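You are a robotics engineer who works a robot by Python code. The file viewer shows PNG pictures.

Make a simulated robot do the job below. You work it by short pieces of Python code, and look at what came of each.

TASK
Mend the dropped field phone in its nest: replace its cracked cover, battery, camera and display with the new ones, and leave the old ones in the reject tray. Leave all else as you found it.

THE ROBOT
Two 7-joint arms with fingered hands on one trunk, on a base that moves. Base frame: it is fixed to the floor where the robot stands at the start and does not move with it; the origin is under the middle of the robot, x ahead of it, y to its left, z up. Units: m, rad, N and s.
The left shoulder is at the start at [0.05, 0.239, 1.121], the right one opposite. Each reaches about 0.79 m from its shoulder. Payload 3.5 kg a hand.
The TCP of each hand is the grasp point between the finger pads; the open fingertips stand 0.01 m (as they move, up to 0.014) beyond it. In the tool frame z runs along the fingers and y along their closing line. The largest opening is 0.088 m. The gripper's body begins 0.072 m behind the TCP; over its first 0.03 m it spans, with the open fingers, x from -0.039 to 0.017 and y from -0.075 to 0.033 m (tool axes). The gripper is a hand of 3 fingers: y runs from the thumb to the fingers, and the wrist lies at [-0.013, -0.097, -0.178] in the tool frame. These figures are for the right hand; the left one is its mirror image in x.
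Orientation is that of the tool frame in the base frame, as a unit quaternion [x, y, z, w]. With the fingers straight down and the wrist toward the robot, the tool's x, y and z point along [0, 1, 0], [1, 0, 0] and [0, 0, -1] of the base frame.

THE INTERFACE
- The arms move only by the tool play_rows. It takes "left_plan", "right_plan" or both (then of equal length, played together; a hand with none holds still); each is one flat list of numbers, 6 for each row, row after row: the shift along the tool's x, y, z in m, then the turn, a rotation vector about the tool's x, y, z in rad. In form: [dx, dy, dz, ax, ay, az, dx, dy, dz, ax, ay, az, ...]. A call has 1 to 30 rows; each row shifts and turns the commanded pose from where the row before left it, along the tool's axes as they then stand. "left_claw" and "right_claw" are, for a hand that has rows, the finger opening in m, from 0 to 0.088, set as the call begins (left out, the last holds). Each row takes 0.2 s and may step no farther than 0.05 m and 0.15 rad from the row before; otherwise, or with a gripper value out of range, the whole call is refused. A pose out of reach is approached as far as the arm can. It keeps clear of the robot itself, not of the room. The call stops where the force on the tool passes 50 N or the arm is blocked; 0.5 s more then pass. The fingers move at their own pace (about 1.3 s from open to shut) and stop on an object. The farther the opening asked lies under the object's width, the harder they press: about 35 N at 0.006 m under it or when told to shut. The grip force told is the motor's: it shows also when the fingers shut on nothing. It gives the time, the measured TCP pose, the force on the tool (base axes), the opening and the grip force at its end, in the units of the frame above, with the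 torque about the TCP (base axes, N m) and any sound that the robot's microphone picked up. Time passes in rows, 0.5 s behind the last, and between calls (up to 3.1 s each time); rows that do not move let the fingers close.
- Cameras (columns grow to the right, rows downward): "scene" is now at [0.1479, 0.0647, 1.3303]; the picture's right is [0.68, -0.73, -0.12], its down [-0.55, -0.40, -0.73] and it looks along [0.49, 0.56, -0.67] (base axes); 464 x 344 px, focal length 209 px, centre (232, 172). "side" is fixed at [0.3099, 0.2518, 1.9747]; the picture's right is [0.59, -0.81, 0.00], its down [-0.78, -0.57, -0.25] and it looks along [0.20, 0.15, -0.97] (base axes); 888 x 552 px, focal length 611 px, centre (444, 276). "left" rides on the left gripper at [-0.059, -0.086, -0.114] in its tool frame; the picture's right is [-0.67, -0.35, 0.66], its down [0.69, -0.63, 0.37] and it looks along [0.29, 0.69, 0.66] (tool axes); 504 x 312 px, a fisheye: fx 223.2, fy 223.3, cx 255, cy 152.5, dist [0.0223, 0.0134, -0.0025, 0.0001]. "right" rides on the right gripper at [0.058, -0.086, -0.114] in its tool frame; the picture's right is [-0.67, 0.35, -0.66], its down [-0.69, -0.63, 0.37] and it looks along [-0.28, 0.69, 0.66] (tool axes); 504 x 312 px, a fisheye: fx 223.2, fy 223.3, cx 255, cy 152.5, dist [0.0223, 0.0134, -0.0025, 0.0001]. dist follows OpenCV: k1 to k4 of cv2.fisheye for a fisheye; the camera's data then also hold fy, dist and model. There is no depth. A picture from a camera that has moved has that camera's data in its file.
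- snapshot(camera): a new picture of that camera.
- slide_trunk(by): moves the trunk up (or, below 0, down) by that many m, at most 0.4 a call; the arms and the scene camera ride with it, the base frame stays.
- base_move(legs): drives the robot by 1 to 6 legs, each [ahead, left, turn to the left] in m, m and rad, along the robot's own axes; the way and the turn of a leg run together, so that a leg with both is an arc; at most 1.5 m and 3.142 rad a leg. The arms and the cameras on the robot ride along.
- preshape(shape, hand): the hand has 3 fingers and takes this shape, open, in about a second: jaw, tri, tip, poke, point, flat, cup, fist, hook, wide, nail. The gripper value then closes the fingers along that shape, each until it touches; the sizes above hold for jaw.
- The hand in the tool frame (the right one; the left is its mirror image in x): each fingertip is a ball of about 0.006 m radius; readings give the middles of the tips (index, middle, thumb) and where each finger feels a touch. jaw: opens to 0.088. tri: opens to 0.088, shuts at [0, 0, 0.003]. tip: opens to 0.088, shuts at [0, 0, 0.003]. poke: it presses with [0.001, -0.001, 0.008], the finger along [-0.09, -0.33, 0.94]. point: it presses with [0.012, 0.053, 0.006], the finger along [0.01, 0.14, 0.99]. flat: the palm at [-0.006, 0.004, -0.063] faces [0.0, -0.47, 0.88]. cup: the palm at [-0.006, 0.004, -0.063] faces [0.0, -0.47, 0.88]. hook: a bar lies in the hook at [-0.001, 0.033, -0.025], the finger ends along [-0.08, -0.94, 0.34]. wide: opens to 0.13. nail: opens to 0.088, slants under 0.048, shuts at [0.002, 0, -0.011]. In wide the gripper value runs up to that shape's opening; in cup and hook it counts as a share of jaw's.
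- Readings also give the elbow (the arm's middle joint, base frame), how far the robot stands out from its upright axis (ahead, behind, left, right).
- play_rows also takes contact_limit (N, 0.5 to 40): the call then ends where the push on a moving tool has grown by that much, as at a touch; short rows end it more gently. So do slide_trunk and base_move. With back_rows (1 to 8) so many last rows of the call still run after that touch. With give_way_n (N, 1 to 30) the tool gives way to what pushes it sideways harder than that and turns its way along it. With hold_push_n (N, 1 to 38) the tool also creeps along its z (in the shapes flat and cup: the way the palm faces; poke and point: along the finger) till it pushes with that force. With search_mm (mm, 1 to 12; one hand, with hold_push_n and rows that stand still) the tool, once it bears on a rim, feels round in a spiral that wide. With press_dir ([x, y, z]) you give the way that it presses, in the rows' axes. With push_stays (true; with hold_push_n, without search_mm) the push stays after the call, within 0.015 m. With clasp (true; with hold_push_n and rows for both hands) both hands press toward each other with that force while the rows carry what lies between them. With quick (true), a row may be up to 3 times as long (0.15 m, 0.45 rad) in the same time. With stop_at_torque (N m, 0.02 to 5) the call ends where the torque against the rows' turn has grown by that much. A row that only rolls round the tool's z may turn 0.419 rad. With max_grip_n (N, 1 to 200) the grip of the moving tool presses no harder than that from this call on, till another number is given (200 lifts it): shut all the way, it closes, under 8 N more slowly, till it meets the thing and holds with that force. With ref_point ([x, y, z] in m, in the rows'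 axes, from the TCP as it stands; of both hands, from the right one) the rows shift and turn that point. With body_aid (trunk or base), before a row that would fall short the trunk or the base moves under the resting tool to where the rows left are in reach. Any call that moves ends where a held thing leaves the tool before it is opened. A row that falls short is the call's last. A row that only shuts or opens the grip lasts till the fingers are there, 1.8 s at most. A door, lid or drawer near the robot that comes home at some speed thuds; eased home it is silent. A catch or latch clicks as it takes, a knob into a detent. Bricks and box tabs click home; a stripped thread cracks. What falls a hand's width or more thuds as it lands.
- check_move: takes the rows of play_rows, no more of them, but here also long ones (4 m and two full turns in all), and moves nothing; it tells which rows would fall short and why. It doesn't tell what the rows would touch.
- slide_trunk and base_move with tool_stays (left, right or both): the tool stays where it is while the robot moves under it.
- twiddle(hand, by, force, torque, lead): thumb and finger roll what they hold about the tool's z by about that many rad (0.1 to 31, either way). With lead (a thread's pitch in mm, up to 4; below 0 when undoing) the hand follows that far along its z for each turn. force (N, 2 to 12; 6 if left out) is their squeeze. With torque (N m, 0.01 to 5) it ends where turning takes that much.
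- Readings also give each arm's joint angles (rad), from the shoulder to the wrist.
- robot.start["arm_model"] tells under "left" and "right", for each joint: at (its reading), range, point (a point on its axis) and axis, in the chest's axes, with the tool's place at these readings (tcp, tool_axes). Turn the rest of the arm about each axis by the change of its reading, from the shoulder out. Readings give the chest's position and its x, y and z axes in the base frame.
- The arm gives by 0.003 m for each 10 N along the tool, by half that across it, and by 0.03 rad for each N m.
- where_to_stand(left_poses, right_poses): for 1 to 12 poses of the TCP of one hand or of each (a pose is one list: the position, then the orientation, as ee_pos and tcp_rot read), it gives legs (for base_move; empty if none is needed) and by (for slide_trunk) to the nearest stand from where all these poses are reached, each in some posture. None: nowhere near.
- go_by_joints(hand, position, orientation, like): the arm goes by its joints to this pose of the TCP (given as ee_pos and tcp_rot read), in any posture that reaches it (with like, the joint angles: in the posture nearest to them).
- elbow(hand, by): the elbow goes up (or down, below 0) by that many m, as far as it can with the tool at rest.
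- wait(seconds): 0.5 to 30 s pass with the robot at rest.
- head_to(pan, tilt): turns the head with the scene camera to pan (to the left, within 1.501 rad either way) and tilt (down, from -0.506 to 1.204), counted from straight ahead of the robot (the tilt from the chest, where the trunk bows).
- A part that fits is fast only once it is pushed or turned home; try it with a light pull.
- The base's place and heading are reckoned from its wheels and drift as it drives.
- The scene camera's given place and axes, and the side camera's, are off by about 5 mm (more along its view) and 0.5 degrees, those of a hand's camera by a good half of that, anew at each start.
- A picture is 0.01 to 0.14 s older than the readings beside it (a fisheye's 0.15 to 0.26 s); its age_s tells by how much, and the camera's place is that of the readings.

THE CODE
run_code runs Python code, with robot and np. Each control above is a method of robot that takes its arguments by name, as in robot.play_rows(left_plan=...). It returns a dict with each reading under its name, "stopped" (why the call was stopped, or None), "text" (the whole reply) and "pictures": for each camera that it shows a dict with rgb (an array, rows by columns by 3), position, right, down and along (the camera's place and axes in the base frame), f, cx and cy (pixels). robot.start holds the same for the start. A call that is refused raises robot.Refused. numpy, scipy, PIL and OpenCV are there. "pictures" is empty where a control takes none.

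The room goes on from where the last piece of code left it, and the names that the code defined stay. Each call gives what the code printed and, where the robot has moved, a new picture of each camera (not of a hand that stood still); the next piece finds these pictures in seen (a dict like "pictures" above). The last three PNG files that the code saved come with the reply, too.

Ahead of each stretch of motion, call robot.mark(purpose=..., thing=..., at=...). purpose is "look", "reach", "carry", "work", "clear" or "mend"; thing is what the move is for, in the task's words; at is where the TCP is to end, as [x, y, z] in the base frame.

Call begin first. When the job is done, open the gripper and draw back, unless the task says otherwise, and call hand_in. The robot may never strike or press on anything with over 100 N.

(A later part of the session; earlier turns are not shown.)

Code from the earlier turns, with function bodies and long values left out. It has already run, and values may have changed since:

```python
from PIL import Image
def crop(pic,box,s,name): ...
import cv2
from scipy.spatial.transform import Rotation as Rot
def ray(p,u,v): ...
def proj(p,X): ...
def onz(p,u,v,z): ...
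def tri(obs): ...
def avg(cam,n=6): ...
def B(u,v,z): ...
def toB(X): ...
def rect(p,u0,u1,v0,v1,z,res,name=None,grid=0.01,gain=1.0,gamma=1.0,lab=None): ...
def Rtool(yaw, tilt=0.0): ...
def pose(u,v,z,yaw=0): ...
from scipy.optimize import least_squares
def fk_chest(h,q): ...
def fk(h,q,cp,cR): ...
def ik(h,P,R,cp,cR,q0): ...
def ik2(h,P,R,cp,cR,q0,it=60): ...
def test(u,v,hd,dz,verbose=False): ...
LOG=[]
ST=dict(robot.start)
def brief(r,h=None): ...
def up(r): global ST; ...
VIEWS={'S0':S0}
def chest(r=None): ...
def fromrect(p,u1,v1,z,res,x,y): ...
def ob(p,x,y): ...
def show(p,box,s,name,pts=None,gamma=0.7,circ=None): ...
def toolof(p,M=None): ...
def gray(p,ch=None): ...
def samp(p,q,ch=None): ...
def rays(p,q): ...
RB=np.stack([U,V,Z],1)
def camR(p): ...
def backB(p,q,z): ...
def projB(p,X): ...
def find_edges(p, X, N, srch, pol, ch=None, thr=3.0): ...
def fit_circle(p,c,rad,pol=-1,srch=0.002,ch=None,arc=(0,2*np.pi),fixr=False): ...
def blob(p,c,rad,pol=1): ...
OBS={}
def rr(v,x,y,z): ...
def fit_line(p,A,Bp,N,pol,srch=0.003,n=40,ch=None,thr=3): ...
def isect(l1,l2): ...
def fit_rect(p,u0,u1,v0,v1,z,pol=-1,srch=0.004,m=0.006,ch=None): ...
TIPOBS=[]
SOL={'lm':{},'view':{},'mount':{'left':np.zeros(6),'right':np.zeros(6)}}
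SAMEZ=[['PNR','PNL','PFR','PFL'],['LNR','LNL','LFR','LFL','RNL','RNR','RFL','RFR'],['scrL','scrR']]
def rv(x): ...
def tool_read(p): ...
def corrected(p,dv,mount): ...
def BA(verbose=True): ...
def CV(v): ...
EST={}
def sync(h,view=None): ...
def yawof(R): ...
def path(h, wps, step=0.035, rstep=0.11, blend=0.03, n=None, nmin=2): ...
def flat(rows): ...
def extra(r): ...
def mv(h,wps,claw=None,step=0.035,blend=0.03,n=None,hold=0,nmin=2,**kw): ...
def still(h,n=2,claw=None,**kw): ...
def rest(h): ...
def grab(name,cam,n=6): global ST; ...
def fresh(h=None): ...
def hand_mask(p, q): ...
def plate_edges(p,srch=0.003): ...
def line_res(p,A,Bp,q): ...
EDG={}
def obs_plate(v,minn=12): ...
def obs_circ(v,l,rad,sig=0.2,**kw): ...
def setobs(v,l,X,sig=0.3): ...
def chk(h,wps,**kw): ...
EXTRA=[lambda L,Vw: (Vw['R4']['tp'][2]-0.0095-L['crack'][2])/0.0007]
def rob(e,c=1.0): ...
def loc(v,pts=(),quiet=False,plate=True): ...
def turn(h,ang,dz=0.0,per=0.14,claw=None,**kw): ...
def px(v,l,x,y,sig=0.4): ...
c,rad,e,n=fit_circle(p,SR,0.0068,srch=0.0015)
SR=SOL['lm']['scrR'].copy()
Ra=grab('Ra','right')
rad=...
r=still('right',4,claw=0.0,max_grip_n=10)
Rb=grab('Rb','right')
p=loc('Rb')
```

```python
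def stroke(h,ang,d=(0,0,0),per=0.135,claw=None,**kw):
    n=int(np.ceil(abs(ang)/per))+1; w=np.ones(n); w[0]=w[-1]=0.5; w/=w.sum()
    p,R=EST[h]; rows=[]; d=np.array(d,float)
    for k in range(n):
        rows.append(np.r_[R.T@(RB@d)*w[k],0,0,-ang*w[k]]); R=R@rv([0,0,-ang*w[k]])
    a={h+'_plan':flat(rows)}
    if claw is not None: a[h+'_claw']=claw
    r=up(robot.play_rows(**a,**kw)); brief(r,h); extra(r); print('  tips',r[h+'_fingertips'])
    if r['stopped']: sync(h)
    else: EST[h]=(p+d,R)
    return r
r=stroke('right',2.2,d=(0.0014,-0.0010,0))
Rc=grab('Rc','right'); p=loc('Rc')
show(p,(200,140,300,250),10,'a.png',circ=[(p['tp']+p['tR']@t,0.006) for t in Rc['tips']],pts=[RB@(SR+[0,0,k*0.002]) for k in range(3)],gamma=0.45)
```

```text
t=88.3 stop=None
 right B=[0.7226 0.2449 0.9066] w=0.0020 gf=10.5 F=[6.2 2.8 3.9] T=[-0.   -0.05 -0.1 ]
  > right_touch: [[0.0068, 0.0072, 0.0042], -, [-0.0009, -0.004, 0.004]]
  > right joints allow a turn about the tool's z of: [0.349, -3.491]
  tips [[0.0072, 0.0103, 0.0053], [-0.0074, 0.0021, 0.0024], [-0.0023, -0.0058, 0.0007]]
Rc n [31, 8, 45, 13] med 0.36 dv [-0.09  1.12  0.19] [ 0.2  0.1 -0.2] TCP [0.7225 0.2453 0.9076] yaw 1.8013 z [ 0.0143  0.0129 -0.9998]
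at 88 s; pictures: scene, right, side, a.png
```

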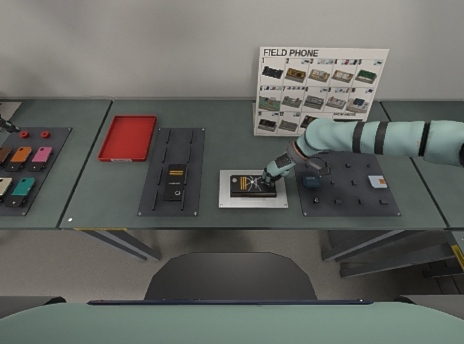

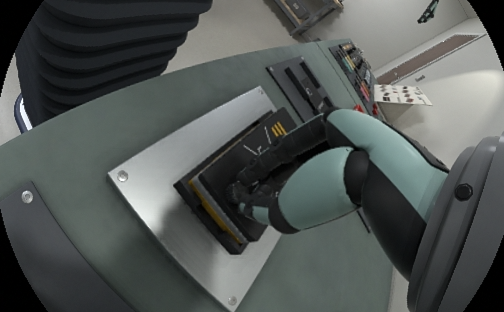

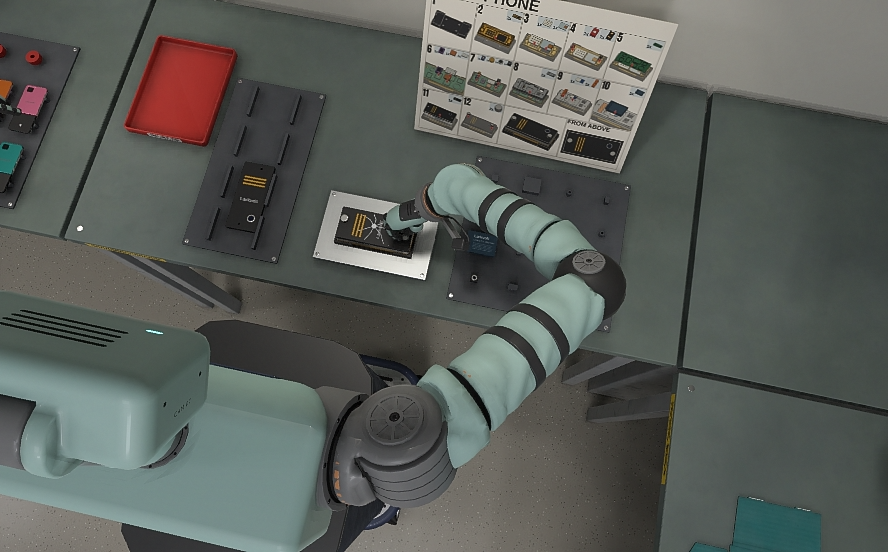

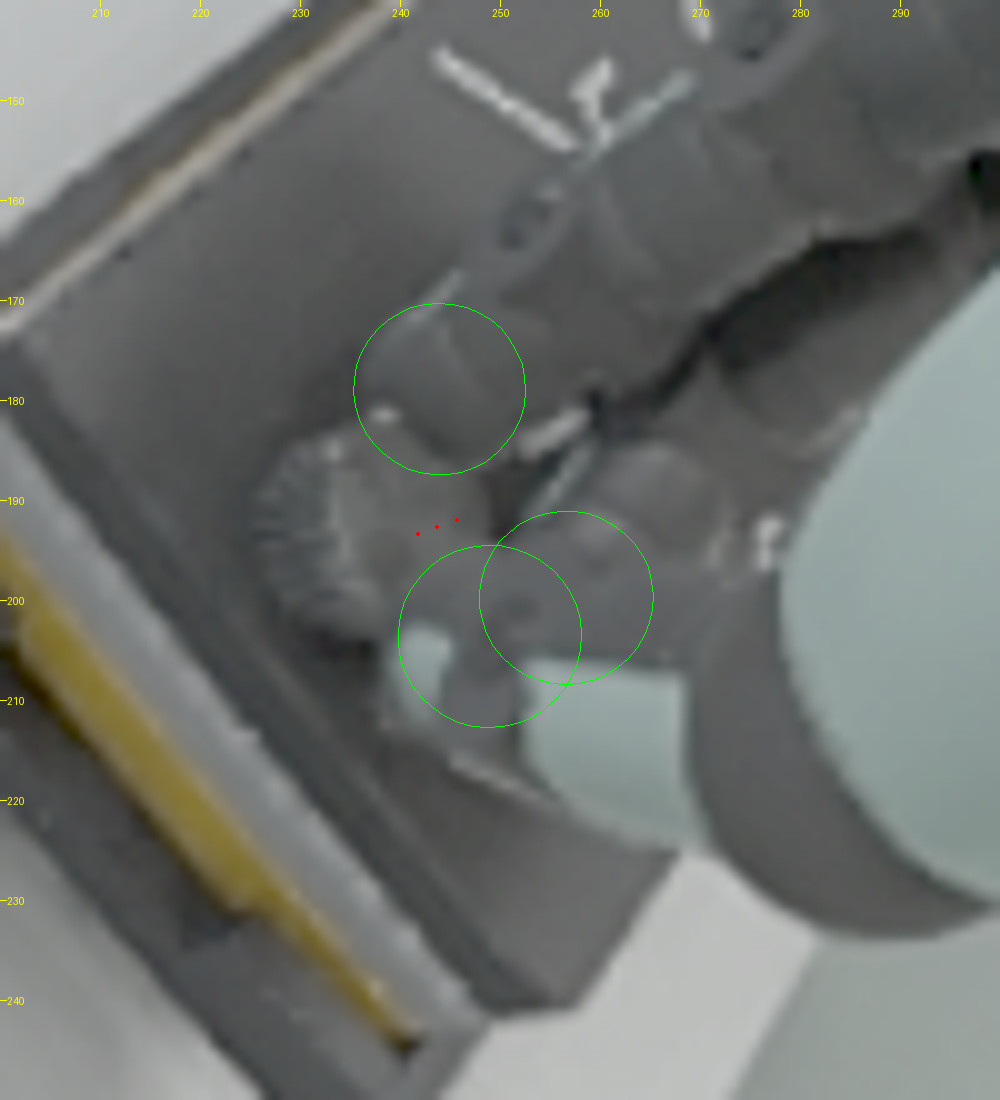

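```python
r=still('right',3,claw=0.028)
Rd=grab('Rd','right',10); p=loc('Rd'); SOL['view']['Rd']; p=loc('Rd')
show(p,(200,140,300,250),10,'a.png',circ=[(p['tp']+p['tR']@t,0.006) for t in Rd['tips']],pts=[RB@(SR+[0,0,k*0.002]) for k in range(3)]+[RB@SOL['lm'][l] for l in ('e1','e2','lens')],gamma=0.45)
ims=[]
for v in ('R2','R3','R4','R7','R9','Ra','Rd'):
    p=CV(v); ims.append(np.array(rect(p,SR[0]-0.012,SR[0]+0.028,SR[1]-0.012,SR[1]+0.026,SR[2],0.00012,grid=0,gain=2.0)))
m=ims[0]*0
Image.fromarray(np.vstack([np.hstack(ims[:4]),np.hstack(ims[4:]+[m])])).save('b.png')
for v in ('R2','R3','R4','R7','R9','Ra','Rd'):
    c,rad,e,n=fit_circle(CV(v),SR,0.0068,srch=0.0012,fixr=True); c2,_,e2,_=fit_circle(CV(v),SOL['lm']['lens'],0.0076,srch=0.0012,fixr=True)
    print(v,np.round((c-SR)*1e3,2),round(e,2),np.round((c2-SOL['lm']['lens'])*1e3,2),round(e2,2))
```

```text
t=90.6 stop=None
 right B=[0.7246 0.2467 0.9091] w=0.0285 gf=0.1 F=[-0.2 -0.2 -0.6] T=[-0.03  0.    0.  ]
  > left_mean force: [0.17, 0.2, 0.05]
  > right_mean force: [-0.37, 1.03, 0.59]
  > right joints allow a turn about the tool's z of: [0.349, -3.491]
  tips [[0.0067, 0.0199, 0.003], [-0.0067, 0.0203, 0.0039], [-0.0014, -0.0219, 0.0018]]
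Rd n [50, 8, 47, 14] med 0.24 dv [ 0.23  0.14 -0.28] [-0.2 -0.1 -0.1] TCP [0.7242 0.246  0.9085] yaw 1.8000 z [ 0.0166  0.0137 -0.9998]
Rd n [50, 8, 47, 14] med 0.24 dv [ 0.23  0.14 -0.28] [-0.2 -0.1 -0.1] TCP [0.7242 0.246  0.9085] yaw 1.8000 z [ 0.0166  0.0137 -0.9998]
R2 [0.07 0.01 0.  ] 0.14 [-0.1   0.06  0.  ] 0.13
R3 [-0.02 -0.08  0.  ] 0.15 [0.06 0.09 0.  ] 0.15
R4 [ 0.1 -0.2  0. ] 0.11 [0.03 0.02 0.  ] 0.19
R7 [-0.25  0.61  0.  ] 0.17 [-0.26  0.46  0.  ] 0.11
R9 [0.21 0.04 0.  ] 0.13 [ 0.08 -0.17  0.  ] 0.14
Ra [0.27 0.04 0.  ] 0.13 [0.39 0.08 0.  ] 0.09
Rd [-0.87  0.18  0.  ] 0.2 [-0.8   0.09  0.  ] 0.18
at 91 s; pictures: scene, right, side, a.png, b.png
```

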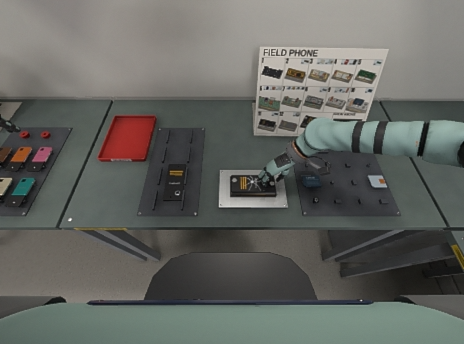

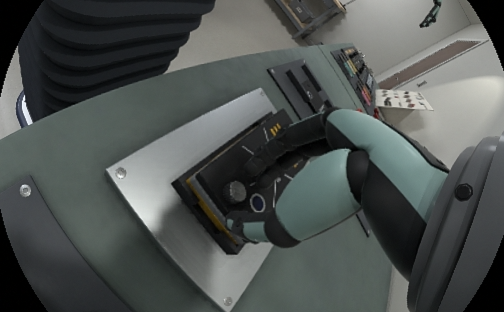

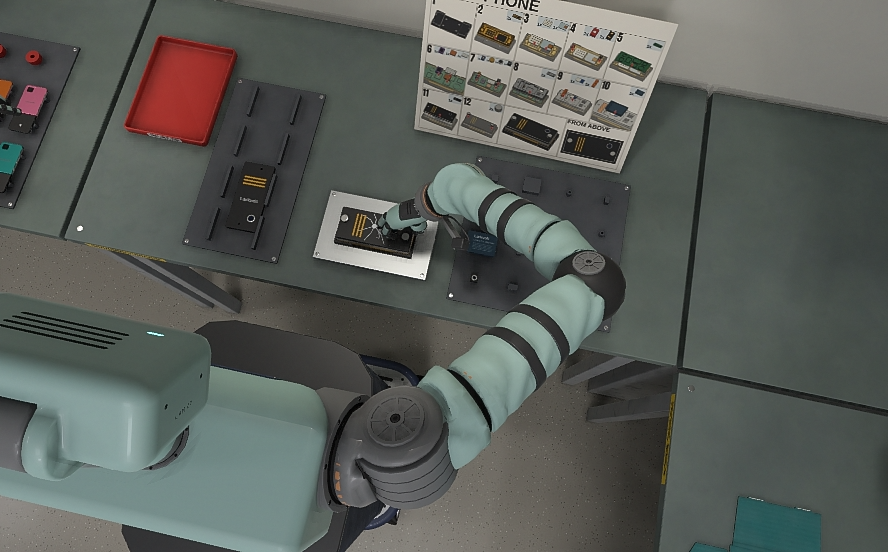

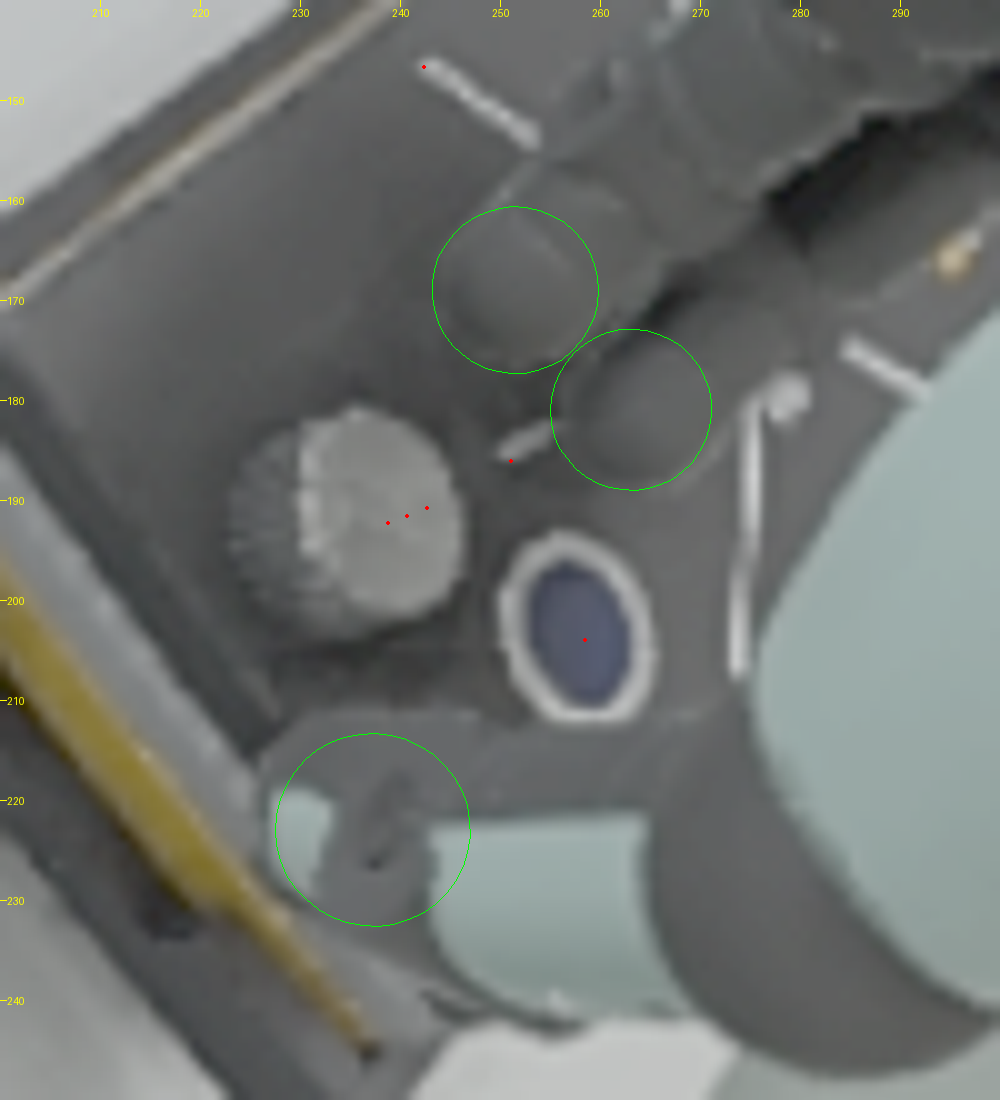

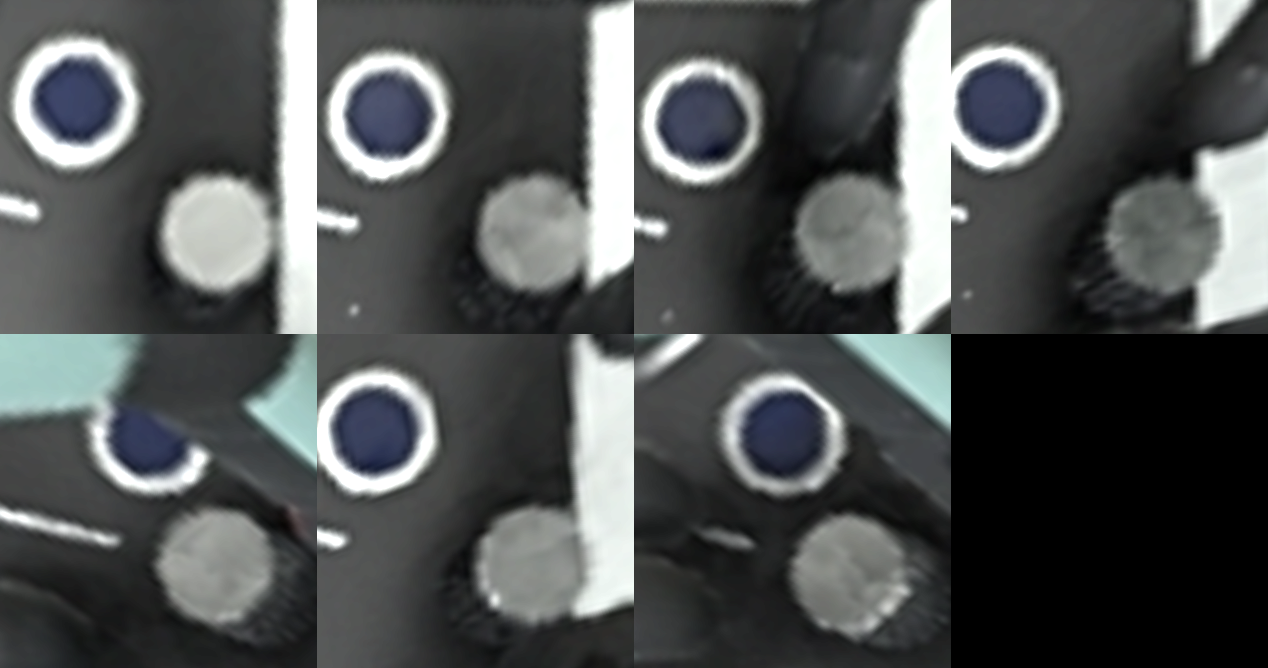

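```python
def headpatch(v,c0,rad=0.0068,N=120):
    p=CV(v); c,_,e,n=fit_circle(p,c0,rad,srch=0.0015,fixr=True)
    g=np.linspace(1,-1,N)*0.0075; A,Bv=np.meshgrid(g,g,indexing='ij'); I=samp(p,projB(p,c+np.stack([A,Bv,0*A],-1)))
    m=np.hypot(A,Bv)<0.0053; M=np.stack([A[m]*0+1,A[m],Bv[m]],1); co=np.linalg.lstsq(M,I[m],rcond=None)[0]
    D=(I-(co[0]+co[1]*A+co[2]*Bv))/co[0]; return D*m
def showheads(vs,c0,name='a.png'):
    Ds=[headpatch(v,c0) for v in vs]
    Image.fromarray(np.clip(128+np.hstack(Ds)*1500,0,255).astype(np.uint8)).resize((220*len(vs),220),Image.BICUBIC).save(name); return Ds
Ds=showheads(('R2','R3','R4','R7','R9','Ra','Rd'),SR)
from scipy.ndimage import rotate
def rotcorr(a,b):
    cs=[np.corrcoef(rotate(a,t,reshape=False,order=1).ravel(),b.ravel())[0,1] for t in range(0,360,5)]
    i=np.argsort(cs)[::-1][:3]; return [(int(k*5),round(cs[k],2)) for k in i]
for v,D in zip(('R2','R3','R4','R7','R9','Ra','Rd'),Ds): print(v,rotcorr(Ds[1],D),rotcorr(Ds[4],D))
for l in LOG[-4:]: print(l['time_s'],l['right_joint angles'],l['chest position'],l['right_tcp_rot'])
```

```text
R2 [(85, np.float64(0.46)), (80, np.float64(0.45)), (90, np.float64(0.44))] [(245, np.float64(0.32)), (240, np.float64(0.31)), (250, np.float64(0.31))]
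R3 [(0, np.float64(1.0)), (5, np.float64(0.94)), (355, np.float64(0.94))] [(265, np.float64(0.49)), (260, np.float64(0.48)), (270, np.float64(0.44))]
R4 [(355, np.float64(0.53)), (350, np.float64(0.53)), (0, np.float64(0.5))] [(255, np.float64(0.53)), (250, np.float64(0.52)), (260, np.float64(0.5))]
R7 [(335, np.float64(0.74)), (340, np.float64(0.71)), (330, np.float64(0.7))] [(230, np.float64(0.63)), (235, np.float64(0.61)), (225, np.float64(0.59))]
R9 [(95, np.float64(0.48)), (100, np.float64(0.47)), (90, np.float64(0.44))] [(0, np.float64(1.0)), (5, np.float64(0.93)), (355, np.float64(0.93))]
Ra [(200, np.float64(0.24)), (195, np.float64(0.24)), (85, np.float64(0.23))] [(240, np.float64(0.48)), (245, np.float64(0.46)), (235, np.float64(0.44))]
Rd [(180, np.float64(0.56)), (175, np.float64(0.56)), (170, np.float64(0.53))] [(350, np.float64(0.62)), (355, np.float64(0.6)), (345, np.float64(0.59))]
82.7 [0.49, 0.567, -0.991, 2.0, 0.756, -2.079, 2.217] [0.127, 0.4695, 1.2936] [0.695, 0.719, 0.003, -0.002]
84.3 [0.49, 0.567, -0.991, 2.0, 0.754, -2.079, 2.217] [0.127, 0.4695, 1.2936] [0.695, 0.719, 0.003, -0.002]
88.3 [1.098, 0.911, -1.559, 1.611, 2.26, -0.826, -1.086] [0.1266, 0.471, 1.2959] [-0.322, 0.947, 0.008, 0.007]
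90.6 [1.096, 0.906, -1.552, 1.606, 2.255, -0.829, -1.079] [0.1261, 0.4701, 1.2959] [-0.321, 0.947, 0.008, 0.008]
at 91 s; pictures: a.png
```

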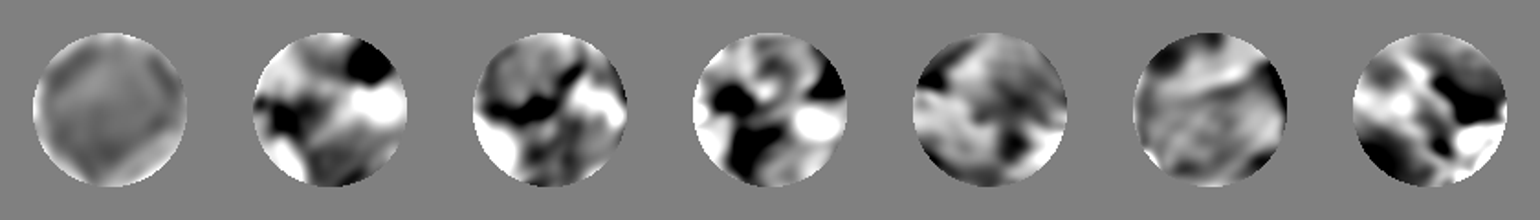

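```python
# poster plane from its corners
o={'BL':[(CV('S0'),410+25/6,778/6),(CV('R2'),731/3,278/3),(CV('C1'),253.5,135.3)],
   'BR':[(CV('S0'),410+1262/6,1040/6),(CV('C1'),362.5,138.5)],
   'TR':[(CV('S0'),410+1610/6,147/6),(CV('C1'),388.5,49.5)],
   'TL':[(CV('C1'),259.5,46.8),(CV('R1'),300,113)]}
PC={k:tri(x) for k,x in o.items()}
for k in PC: print(k,toB(PC[k][0]),np.round(PC[k][1],1).tolist())
BL,BR,TR=PC['BL'][0],PC['BR'][0],PC['TR'][0]
def poster(p,a0,a1,b0,b1,W=700):
    H=int(W*(b1-b0)*np.linalg.norm(TR-BR)/((a1-a0)*np.linalg.norm(BR-BL)))
    a,b=np.meshgrid(np.linspace(a0,a1,W),np.linspace(b1,b0,H)); X=BL+a[...,None]*(BR-BL)+b[...,None]*(TR-BR)
    q=proj(p,X)-0.5; return cv2.remap(p['rgb'],q[...,0].astype(np.float32),q[...,1].astype(np.float32),cv2.INTER_LANCZOS4)
ims=[poster(CV(v),0.0,0.42,0.0,0.33,760) for v in ('S0','Ra','Rb','R7','R6','R4')]
Image.fromarray(np.vstack([np.hstack(ims[i:i+2]) for i in (0,2,4)])).save('a.png')
Image.fromarray(poster(CV('S0'),0,1,0,1,1600)).save('b.png')
```

```text
BL [0.9621 0.2818 0.8529] [[-0.1, -0.4], [-0.2, -0.4], [0.3, 0.3]]
BR [ 0.9441 -0.142   0.859 ] [[0.4, 1.5], [-0.4, -0.7]]
TR [ 1.1018 -0.1445  1.1135] [[-0.2, -0.2], [0.1, 0.1]]
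TL [1.1393 0.2745 1.0925] [[-0.1, 2.7], [2.4, -2.0]]
at 91 s; pictures: a.png, b.png
```

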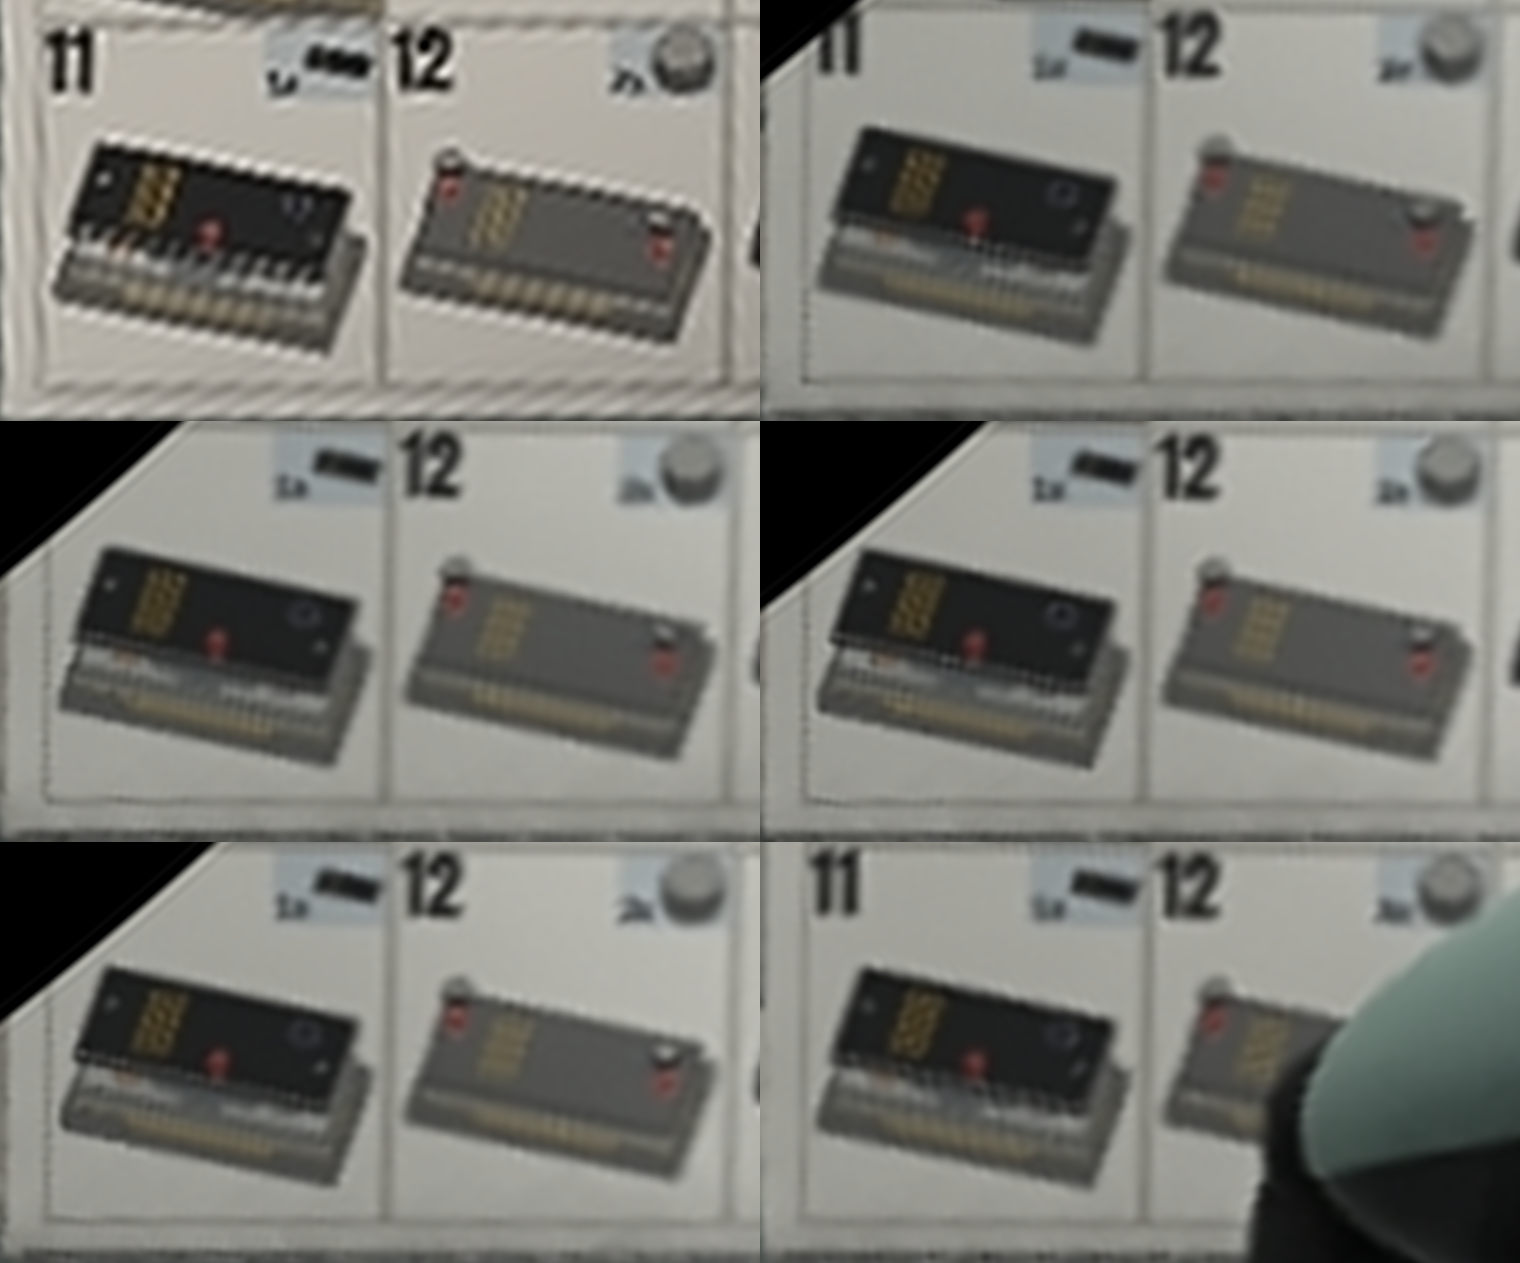

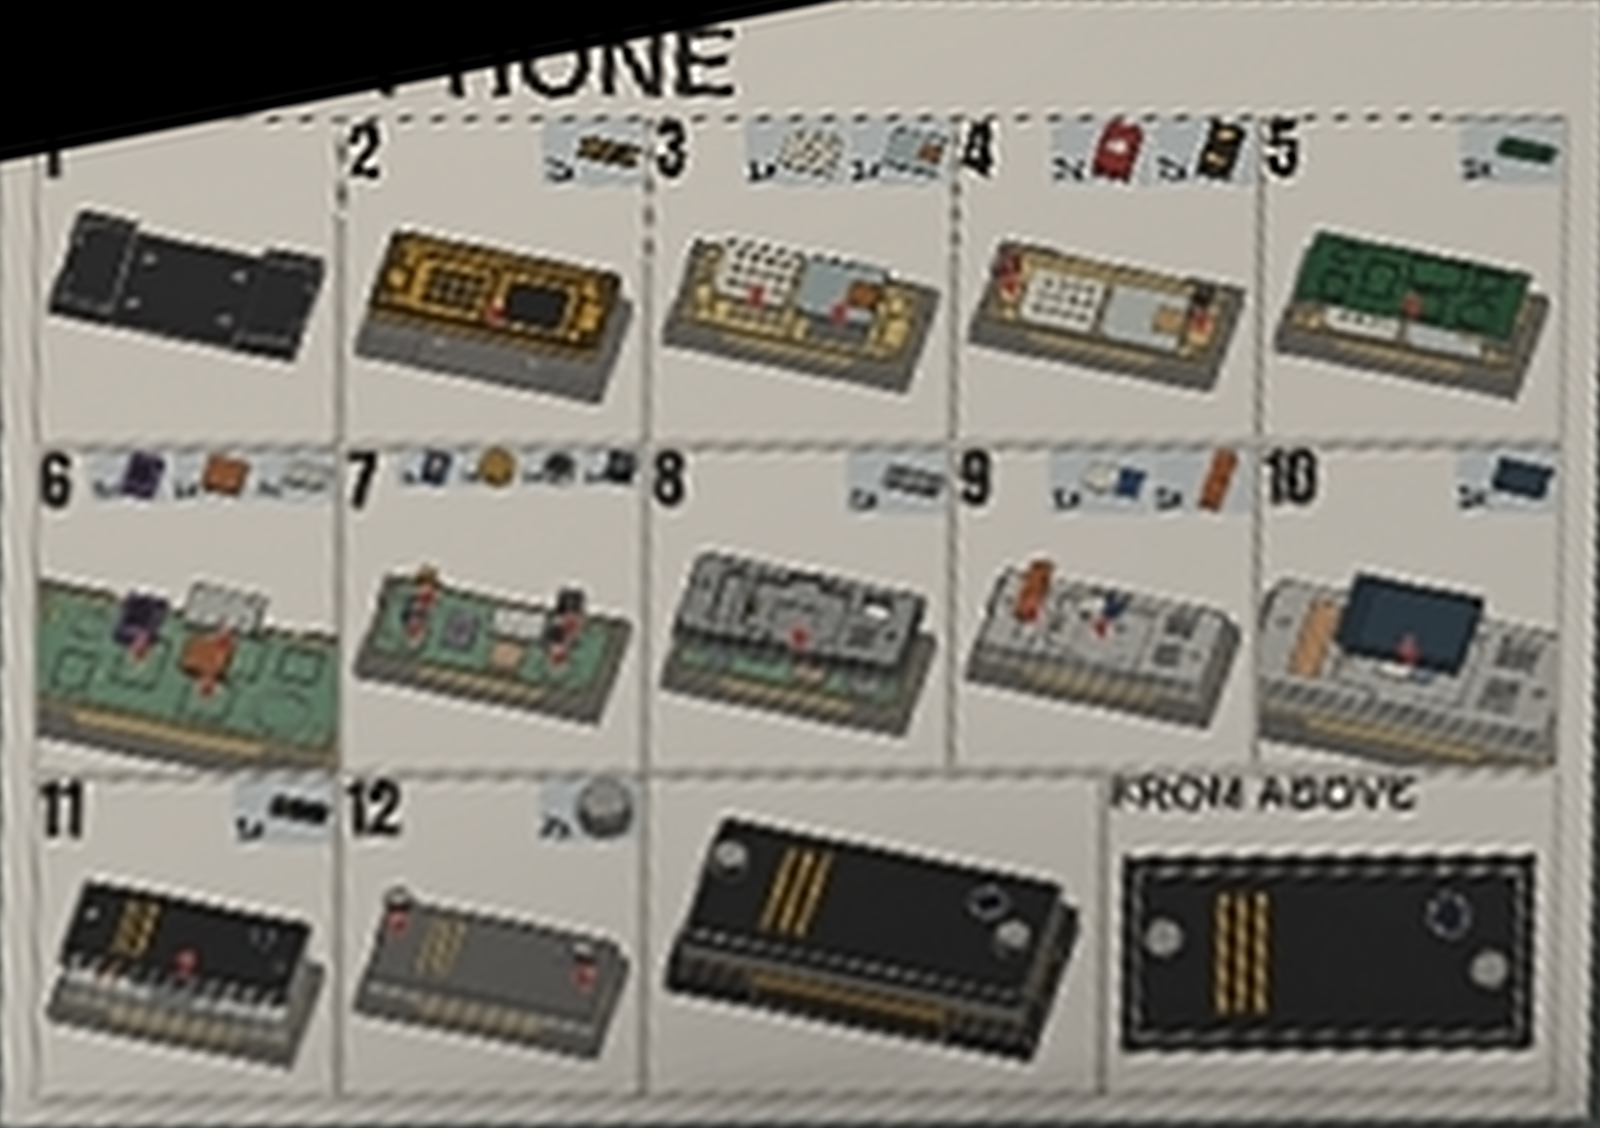

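```python
import re,ast
def cmdtips(h,row=(0,0,0,0,0,0)):
    t=robot.check_move(**{h+'_plan':[float(x) for x in row]})['text']
    return np.array(ast.literal_eval(re.search(r'\(base frame\): (\[\[.*\]\])',t).group(1)))
def cmdpos(h,n=6):
    R=Rot.from_quat(ST[h+'_tcp_rot']).as_matrix(); out=[]
    for k in range(n):
        d=np.ones(3)*0.001*k/n; out.append(cmdtips(h,np.r_[R.T@d,0,0,0])-d)
    T=np.mean(out,0); return np.array([toB(x) for x in T-np.array(ST[h+'_fingertips'])@R.T])
print(cmdpos('right')); print(toB(ST['right_ee_pos']),EST['right'][0])
print(ST['text'])
```

```text
[[0.7197 0.2422 0.905 ]
 [0.7203 0.2422 0.9048]
 [0.7186 0.243  0.9051]]
[0.7246 0.2467 0.9091] [0.72   0.2421 0.9057]
time_s: 90.6
left_ee_pos: [0.267, 1.0249, 1.1553]
left_tcp_rot: [0.547, 0.837, -0.001, 0.0]
left_wrist_force: [1.0, -0.3, 0.9]
left_mean force: [0.17, 0.2, 0.05]
left_ft_torque: [-0.01, 0.02, 0.0]
left_grip_width: 0.0876
left_gripper_force: 0.1
left_shape: jaw
left_fingertips: [[-0.0044, 0.0493, 0.0028], [0.0088, 0.0496, 0.0027], [0.0002, -0.0507, 0.0019]]
left_joint angles: [-0.651, 1.452, 0.787, 2.182, 1.752, -1.307, 0.768]
left_elbow: [-0.1099, 0.9536, 1.2961]
right_ee_pos: [0.5598, 0.522, 0.9091]
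right_tcp_rot: [-0.321, 0.947, 0.008, 0.008]
right_wrist_force: [-0.1, -0.3, -0.6]
right_mean force: [-0.37, 1.03, 0.59]
right_ft_torque: [-0.03, -0.01, 0.0]
right_grip_width: 0.0285
right_gripper_force: 0.1
right_shape: tri
right_fingertips: [[0.0067, 0.0199, 0.003], [-0.0067, 0.0203, 0.0039], [-0.0014, -0.0219, 0.0018]]
right_joint angles: [1.096, 0.906, -1.552, 1.606, 2.255, -0.829, -1.079]
right_elbow: [0.5588, 0.2097, 1.2322]
right joints allow a turn about the tool's z of: [0.349, -3.491]
trunk travel left (down, up): [-0.37, 0.085]
robot x, y, heading: [0.15, 0.4794, 0.421]
stands out: [0.488, 0.262, 0.599, 0.487]
chest position: [0.1261, 0.4701, 1.2959]
chest axes: [[0.9149, 0.4032, -0.0219], [-0.4033, 0.9151, -0.0007], [0.0197, 0.0095, 0.9998]]
head pan, tilt: [-0.002, 1.002]
at 91 s; pictures: scene, side
```

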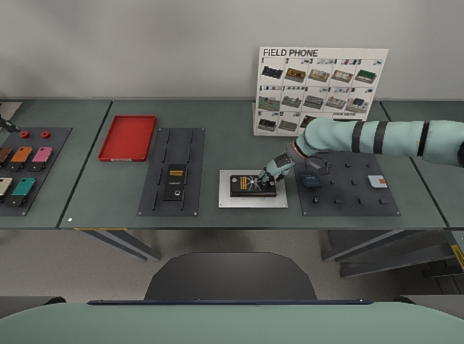

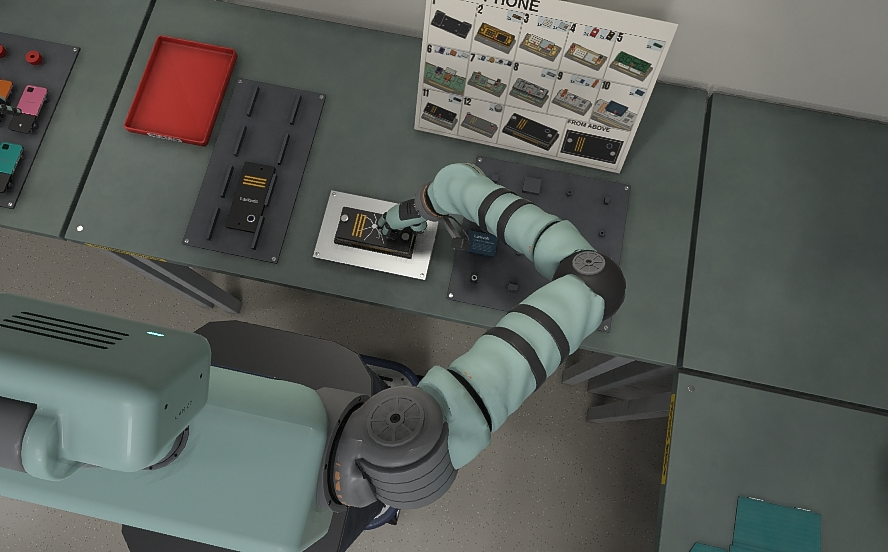

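```python
r=up(robot.wait(seconds=1.0)); brief(r,'right'); print(r['right_tcp_rot'],r['right_joint angles'])
```

```text
t=91.6 stop=None
 right B=[0.7245 0.2468 0.9092] w=0.0285 gf=0.1 F=[ 0.4 -0.3 -0.5] T=[0.01 0.02 0.01]
[-0.321, 0.947, 0.008, 0.008] [1.096, 0.906, -1.552, 1.606, 2.255, -0.829, -1.079]
at 92 s; pictures: scene, side
```

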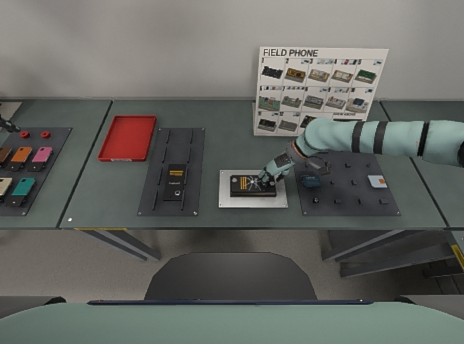

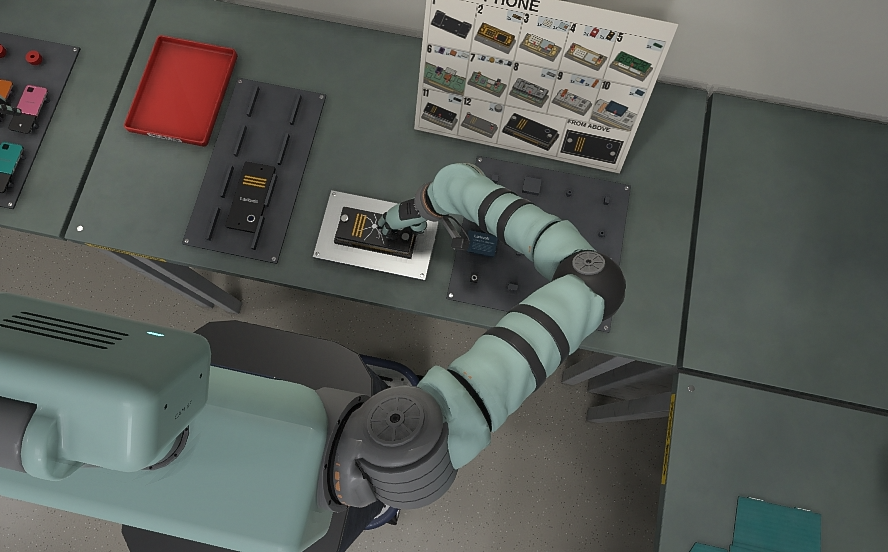

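```python
robot.mark(purpose='reach',thing='right thumb screw of the cover',at=list(RB@(SR+[0,0,0.002])))
r=mv('right',[((0.7195,0.2425,0.916),None),((SR[0],SR[1],0.918),Rtool(0.8)),((SR[0],SR[1],0.915),Rtool(-0.1))],step=0.04,blend=0.01,hold=1)
Re=grab('Re','right'); p=loc('Re'); print(toB(Re['ee']),toB(toolof(Re)[0]),cmdpos('right').mean(0))
c,rad,e,n=fit_circle(p,SR,0.0068,srch=0.0012,fixr=True); c2,_,e2,_=fit_circle(p,SOL['lm']['lens'],0.0076,srch=0.0012,fixr=True)
print(np.round((c-SR)*1e3,2),round(e,2),np.round((c2-SOL['lm']['lens'])*1e3,2),round(e2,2))
show(p,(200,140,300,250),10,'a.png',circ=[(p['tp']+p['tR']@t,0.006) for t in Re['tips']],pts=[RB@(SR+[0,0,k*0.002]) for k in range(3)],gamma=0.45)
```

```text
t=96.0 stop=None
 right B=[0.7179 0.2436 0.9134] w=0.0285 gf=0.0 F=[ 0.5 -0.1  1.2] T=[0.01 0.03 0.02]
  > right joints allow a turn about the tool's z of: [1.222, -1.222]
Re n [47, 42, 6, 45] med 0.26 dv [-0.11  0.44  0.66] [ 0.  -0.   0.5] TCP [0.7183 0.2442 0.9139] yaw -0.0919 z [ 0.0045  0.0011 -0.9999]
[0.7179 0.2436 0.9134] [0.719  0.2439 0.9131] [0.7189 0.2438 0.9139]
[-0.8  -0.03  0.  ] 0.18 [-0.53 -0.19  0.  ] 0.17
at 96 s; pictures: scene, right, side, a.png
```

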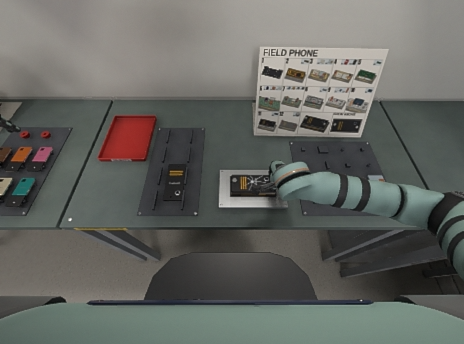

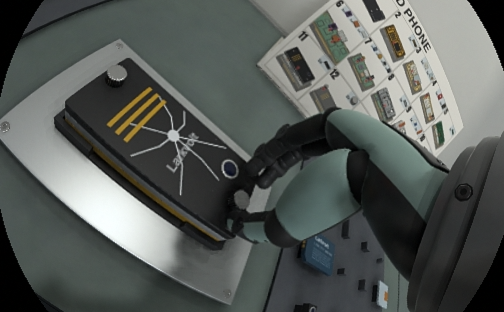

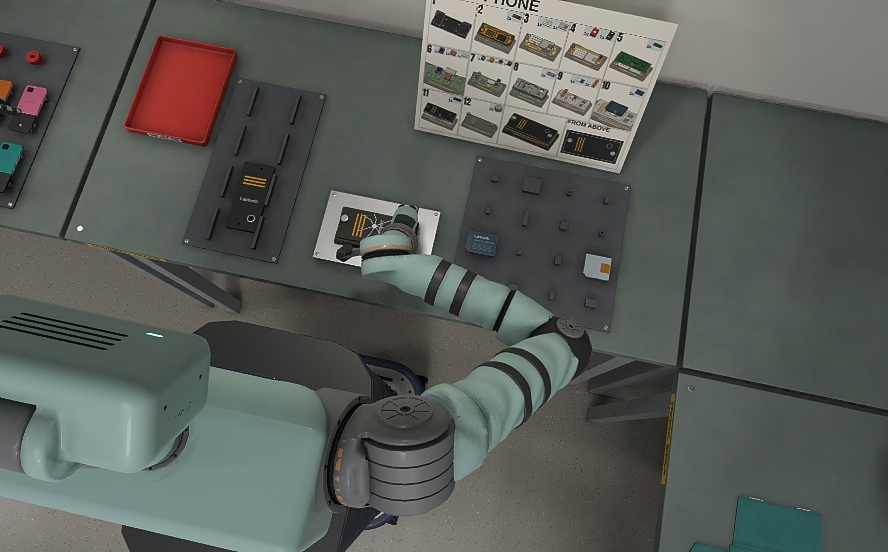

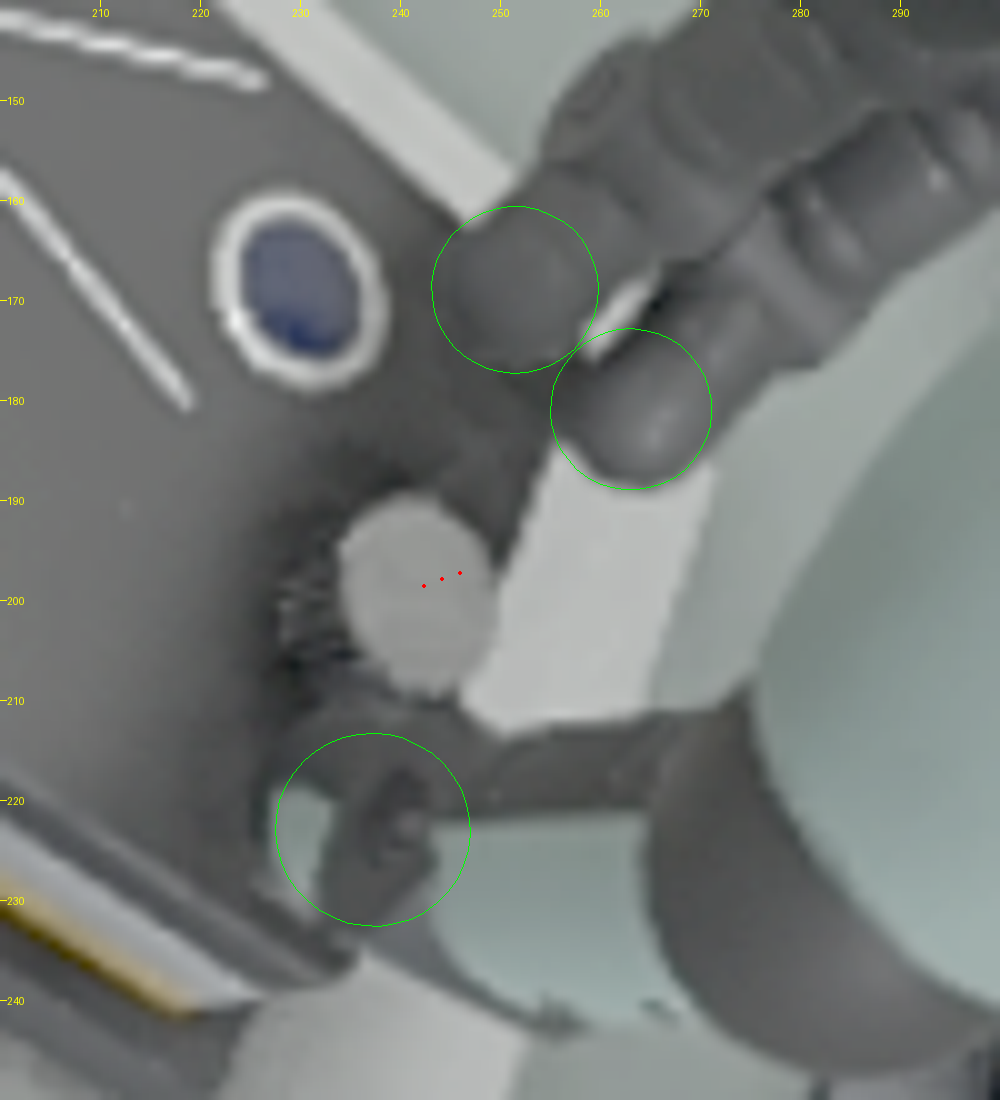

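```python
def loc(v,pts=(),quiet=False,plate=True,sr_=0.002,wd=0.7):
    dv=SOL['view'].get(v,np.zeros(6)); L=SOL['lm']
    for it,sr in enumerate((0.004,0.0018)):
        E=plate_edges(corrected(VIEWS[v],dv,SOL['mount']),sr) if plate else []
        for c in ((3.0,1.0) if it==0 else (1.0,)):
            def f(x):
                p=corrected(VIEWS[v],x,SOL['mount'])
                return np.concatenate([rob(line_res(p,L[a],L[b],q)/0.3,c)*wd for a,b,q in E if len(q)]+[rob((projB(p,L[l])-OBS[(v,l)][0])/OBS[(v,l)][1],2*c) for l in pts]+[x/([0.0008]*3+[sr_]*3)])
            s=least_squares(f,dv,x_scale=1e-3,diff_step=None,jac=lambda x:numjac(f,x)); dv=s.x
    SOL['view'][v]=dv; p=CV(v); EDG[v]=E
    if not quiet: print(v,'n',[len(e[2]) for e in E],'res',[round(float(np.median(line_res(p,L[a],L[b],q))),2) for a,b,q in E if len(q)],'dv',np.round(dv[:3]@RB*1e3,2),np.round(dv[3:]@RB*1e3,1),'TCP',toB(p['tp']),'yaw %.4f'%yawof(p['tR']),'z',toB(p['tR'][:,2]))
    return p
def numjac(f,x,h=2e-6):
    f0=f(x); J=np.empty((len(f0),len(x)))
    for i in range(len(x)):
        y=x.copy(); y[i]+=h; J[:,i]=(f(y)-f0)/h
    return J
for v in ('R2','R3','R4','R5','R6','R7','R9','Ra','Rb','Rd','Re'):
    p=loc(v); c2,_,e2,_=fit_circle(p,SOL['lm']['lens'],0.0076,srch=0.0012,fixr=True); print('    lens',np.round((c2-SOL['lm']['lens'])*1e3,2))
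```

```text
R2 n [50, 44, 3, 50] res [-0.01, 0.02, 0.1, 0.0] dv [ 1.    0.13 -0.99] [-0.3  0.2  0.5] TCP [0.7166 0.2464 0.9745] yaw -0.0007 z [-0.0026  0.0029 -1.    ]
    lens [-0.04  0.15  0.  ]
R3 n [50, 41, 5, 50] res [0.0, 0.03, -0.04, 0.01] dv [-0.13 -0.03  0.1 ] [0.4 1.3 1. ] TCP [0.7169 0.2427 0.9256] yaw -0.0014 z [ 0.0047 -0.0067 -0.9999]
    lens [0.12 0.17 0.  ]
R4 n [49, 39, 7, 48] res [0.01, -0.03, 0.09, -0.01] dv [0.54 0.23 0.06] [ 1.  -1.2 -0.1] TCP [0.7164 0.2443 0.9057] yaw -0.0110 z [-0.0034 -0.0006 -1.    ]
    lens [0.1  0.15 0.  ]
R5 n [48, 39, 7, 48] res [-0.0, -0.01, 0.01, -0.0] dv [ 0.79 -0.18 -0.18] [-0.   0.2  0.1] TCP [0.7176 0.244  0.9059] yaw -0.0109 z [-0.0052 -0.0001 -1.    ]
    lens [-0.19  0.01  0.  ]
R6 n [36, 49, 1, 26] res [-0.02, -0.01, -0.07, 0.02] dv [-0.05  0.28 -0.86] [1.  0.5 0.8] TCP [0.7164 0.2419 0.9131] yaw -0.4261 z [-0.006  -0.0103 -0.9999]
    lens [-0.39  0.25  0.  ]
R7 n [38, 48, 2, 26] res [-0.01, 0.01, -0.23, 0.02] dv [ 0.16 -0.01  0.84] [1.3 0.1 0. ] TCP [0.7172 0.2431 0.9071] yaw -0.4253 z [-0.0005 -0.0026 -1.0001]
    lens [-0.23  0.27  0.  ]
R9 n [50, 9, 42, 16] res [-0.02, -0.01, 0.33, -0.01] dv [-0.91  0.59  0.41] [-1.5 -1.4 -0.8] TCP [0.7148 0.2447 0.9061] yaw 1.7812 z [ 0.0098  0.0089 -0.9999]
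    lens [-0.01  0.07  0.  ]
Ra n [39, 49, 2, 32] res [0.0, -0.03, -0.18, -0.0] dv [ 0.29 -0.35  0.46] [1.6 0.3 1.1] TCP [0.7186 0.2434 0.924 ] yaw -0.3894 z [ 0.0048  0.0064 -1.    ]
    lens [ 0.45 -0.13  0.  ]
Rb n [39, 47, 3, 28] res [-0.01, -0.01, -0.1, 0.0] dv [ 0.55 -0.4  -0.19] [1.2 0.4 1.5] TCP [0.7183 0.2433 0.9052] yaw -0.3889 z [ 0.0042  0.0071 -1.    ]
    lens [-0.21 -0.06  0.  ]
Rd n [50, 8, 47, 14] res [-0.04, -0.03, -0.0, -0.08] dv [ 0.11  0.51 -0.3 ] [-2.  -1.4 -1.7] TCP [0.7241 0.2464 0.9085] yaw 1.7984 z [ 0.018   0.0118 -0.9998]
    lens [-0.89  0.38  0.  ]
Re n [47, 41, 7, 45] res [-0.08, 0.04, -0.08, 0.05] dv [0.41 0.4  0.59] [ 1.6 -0.8  8.7] TCP [0.7189 0.2442 0.9138] yaw -0.0836 z [ 0.0052  0.0027 -0.9999]
    lens [-0.13 -0.03  0.  ]
at 96 s; pictures: none, as the robot has not moved
```

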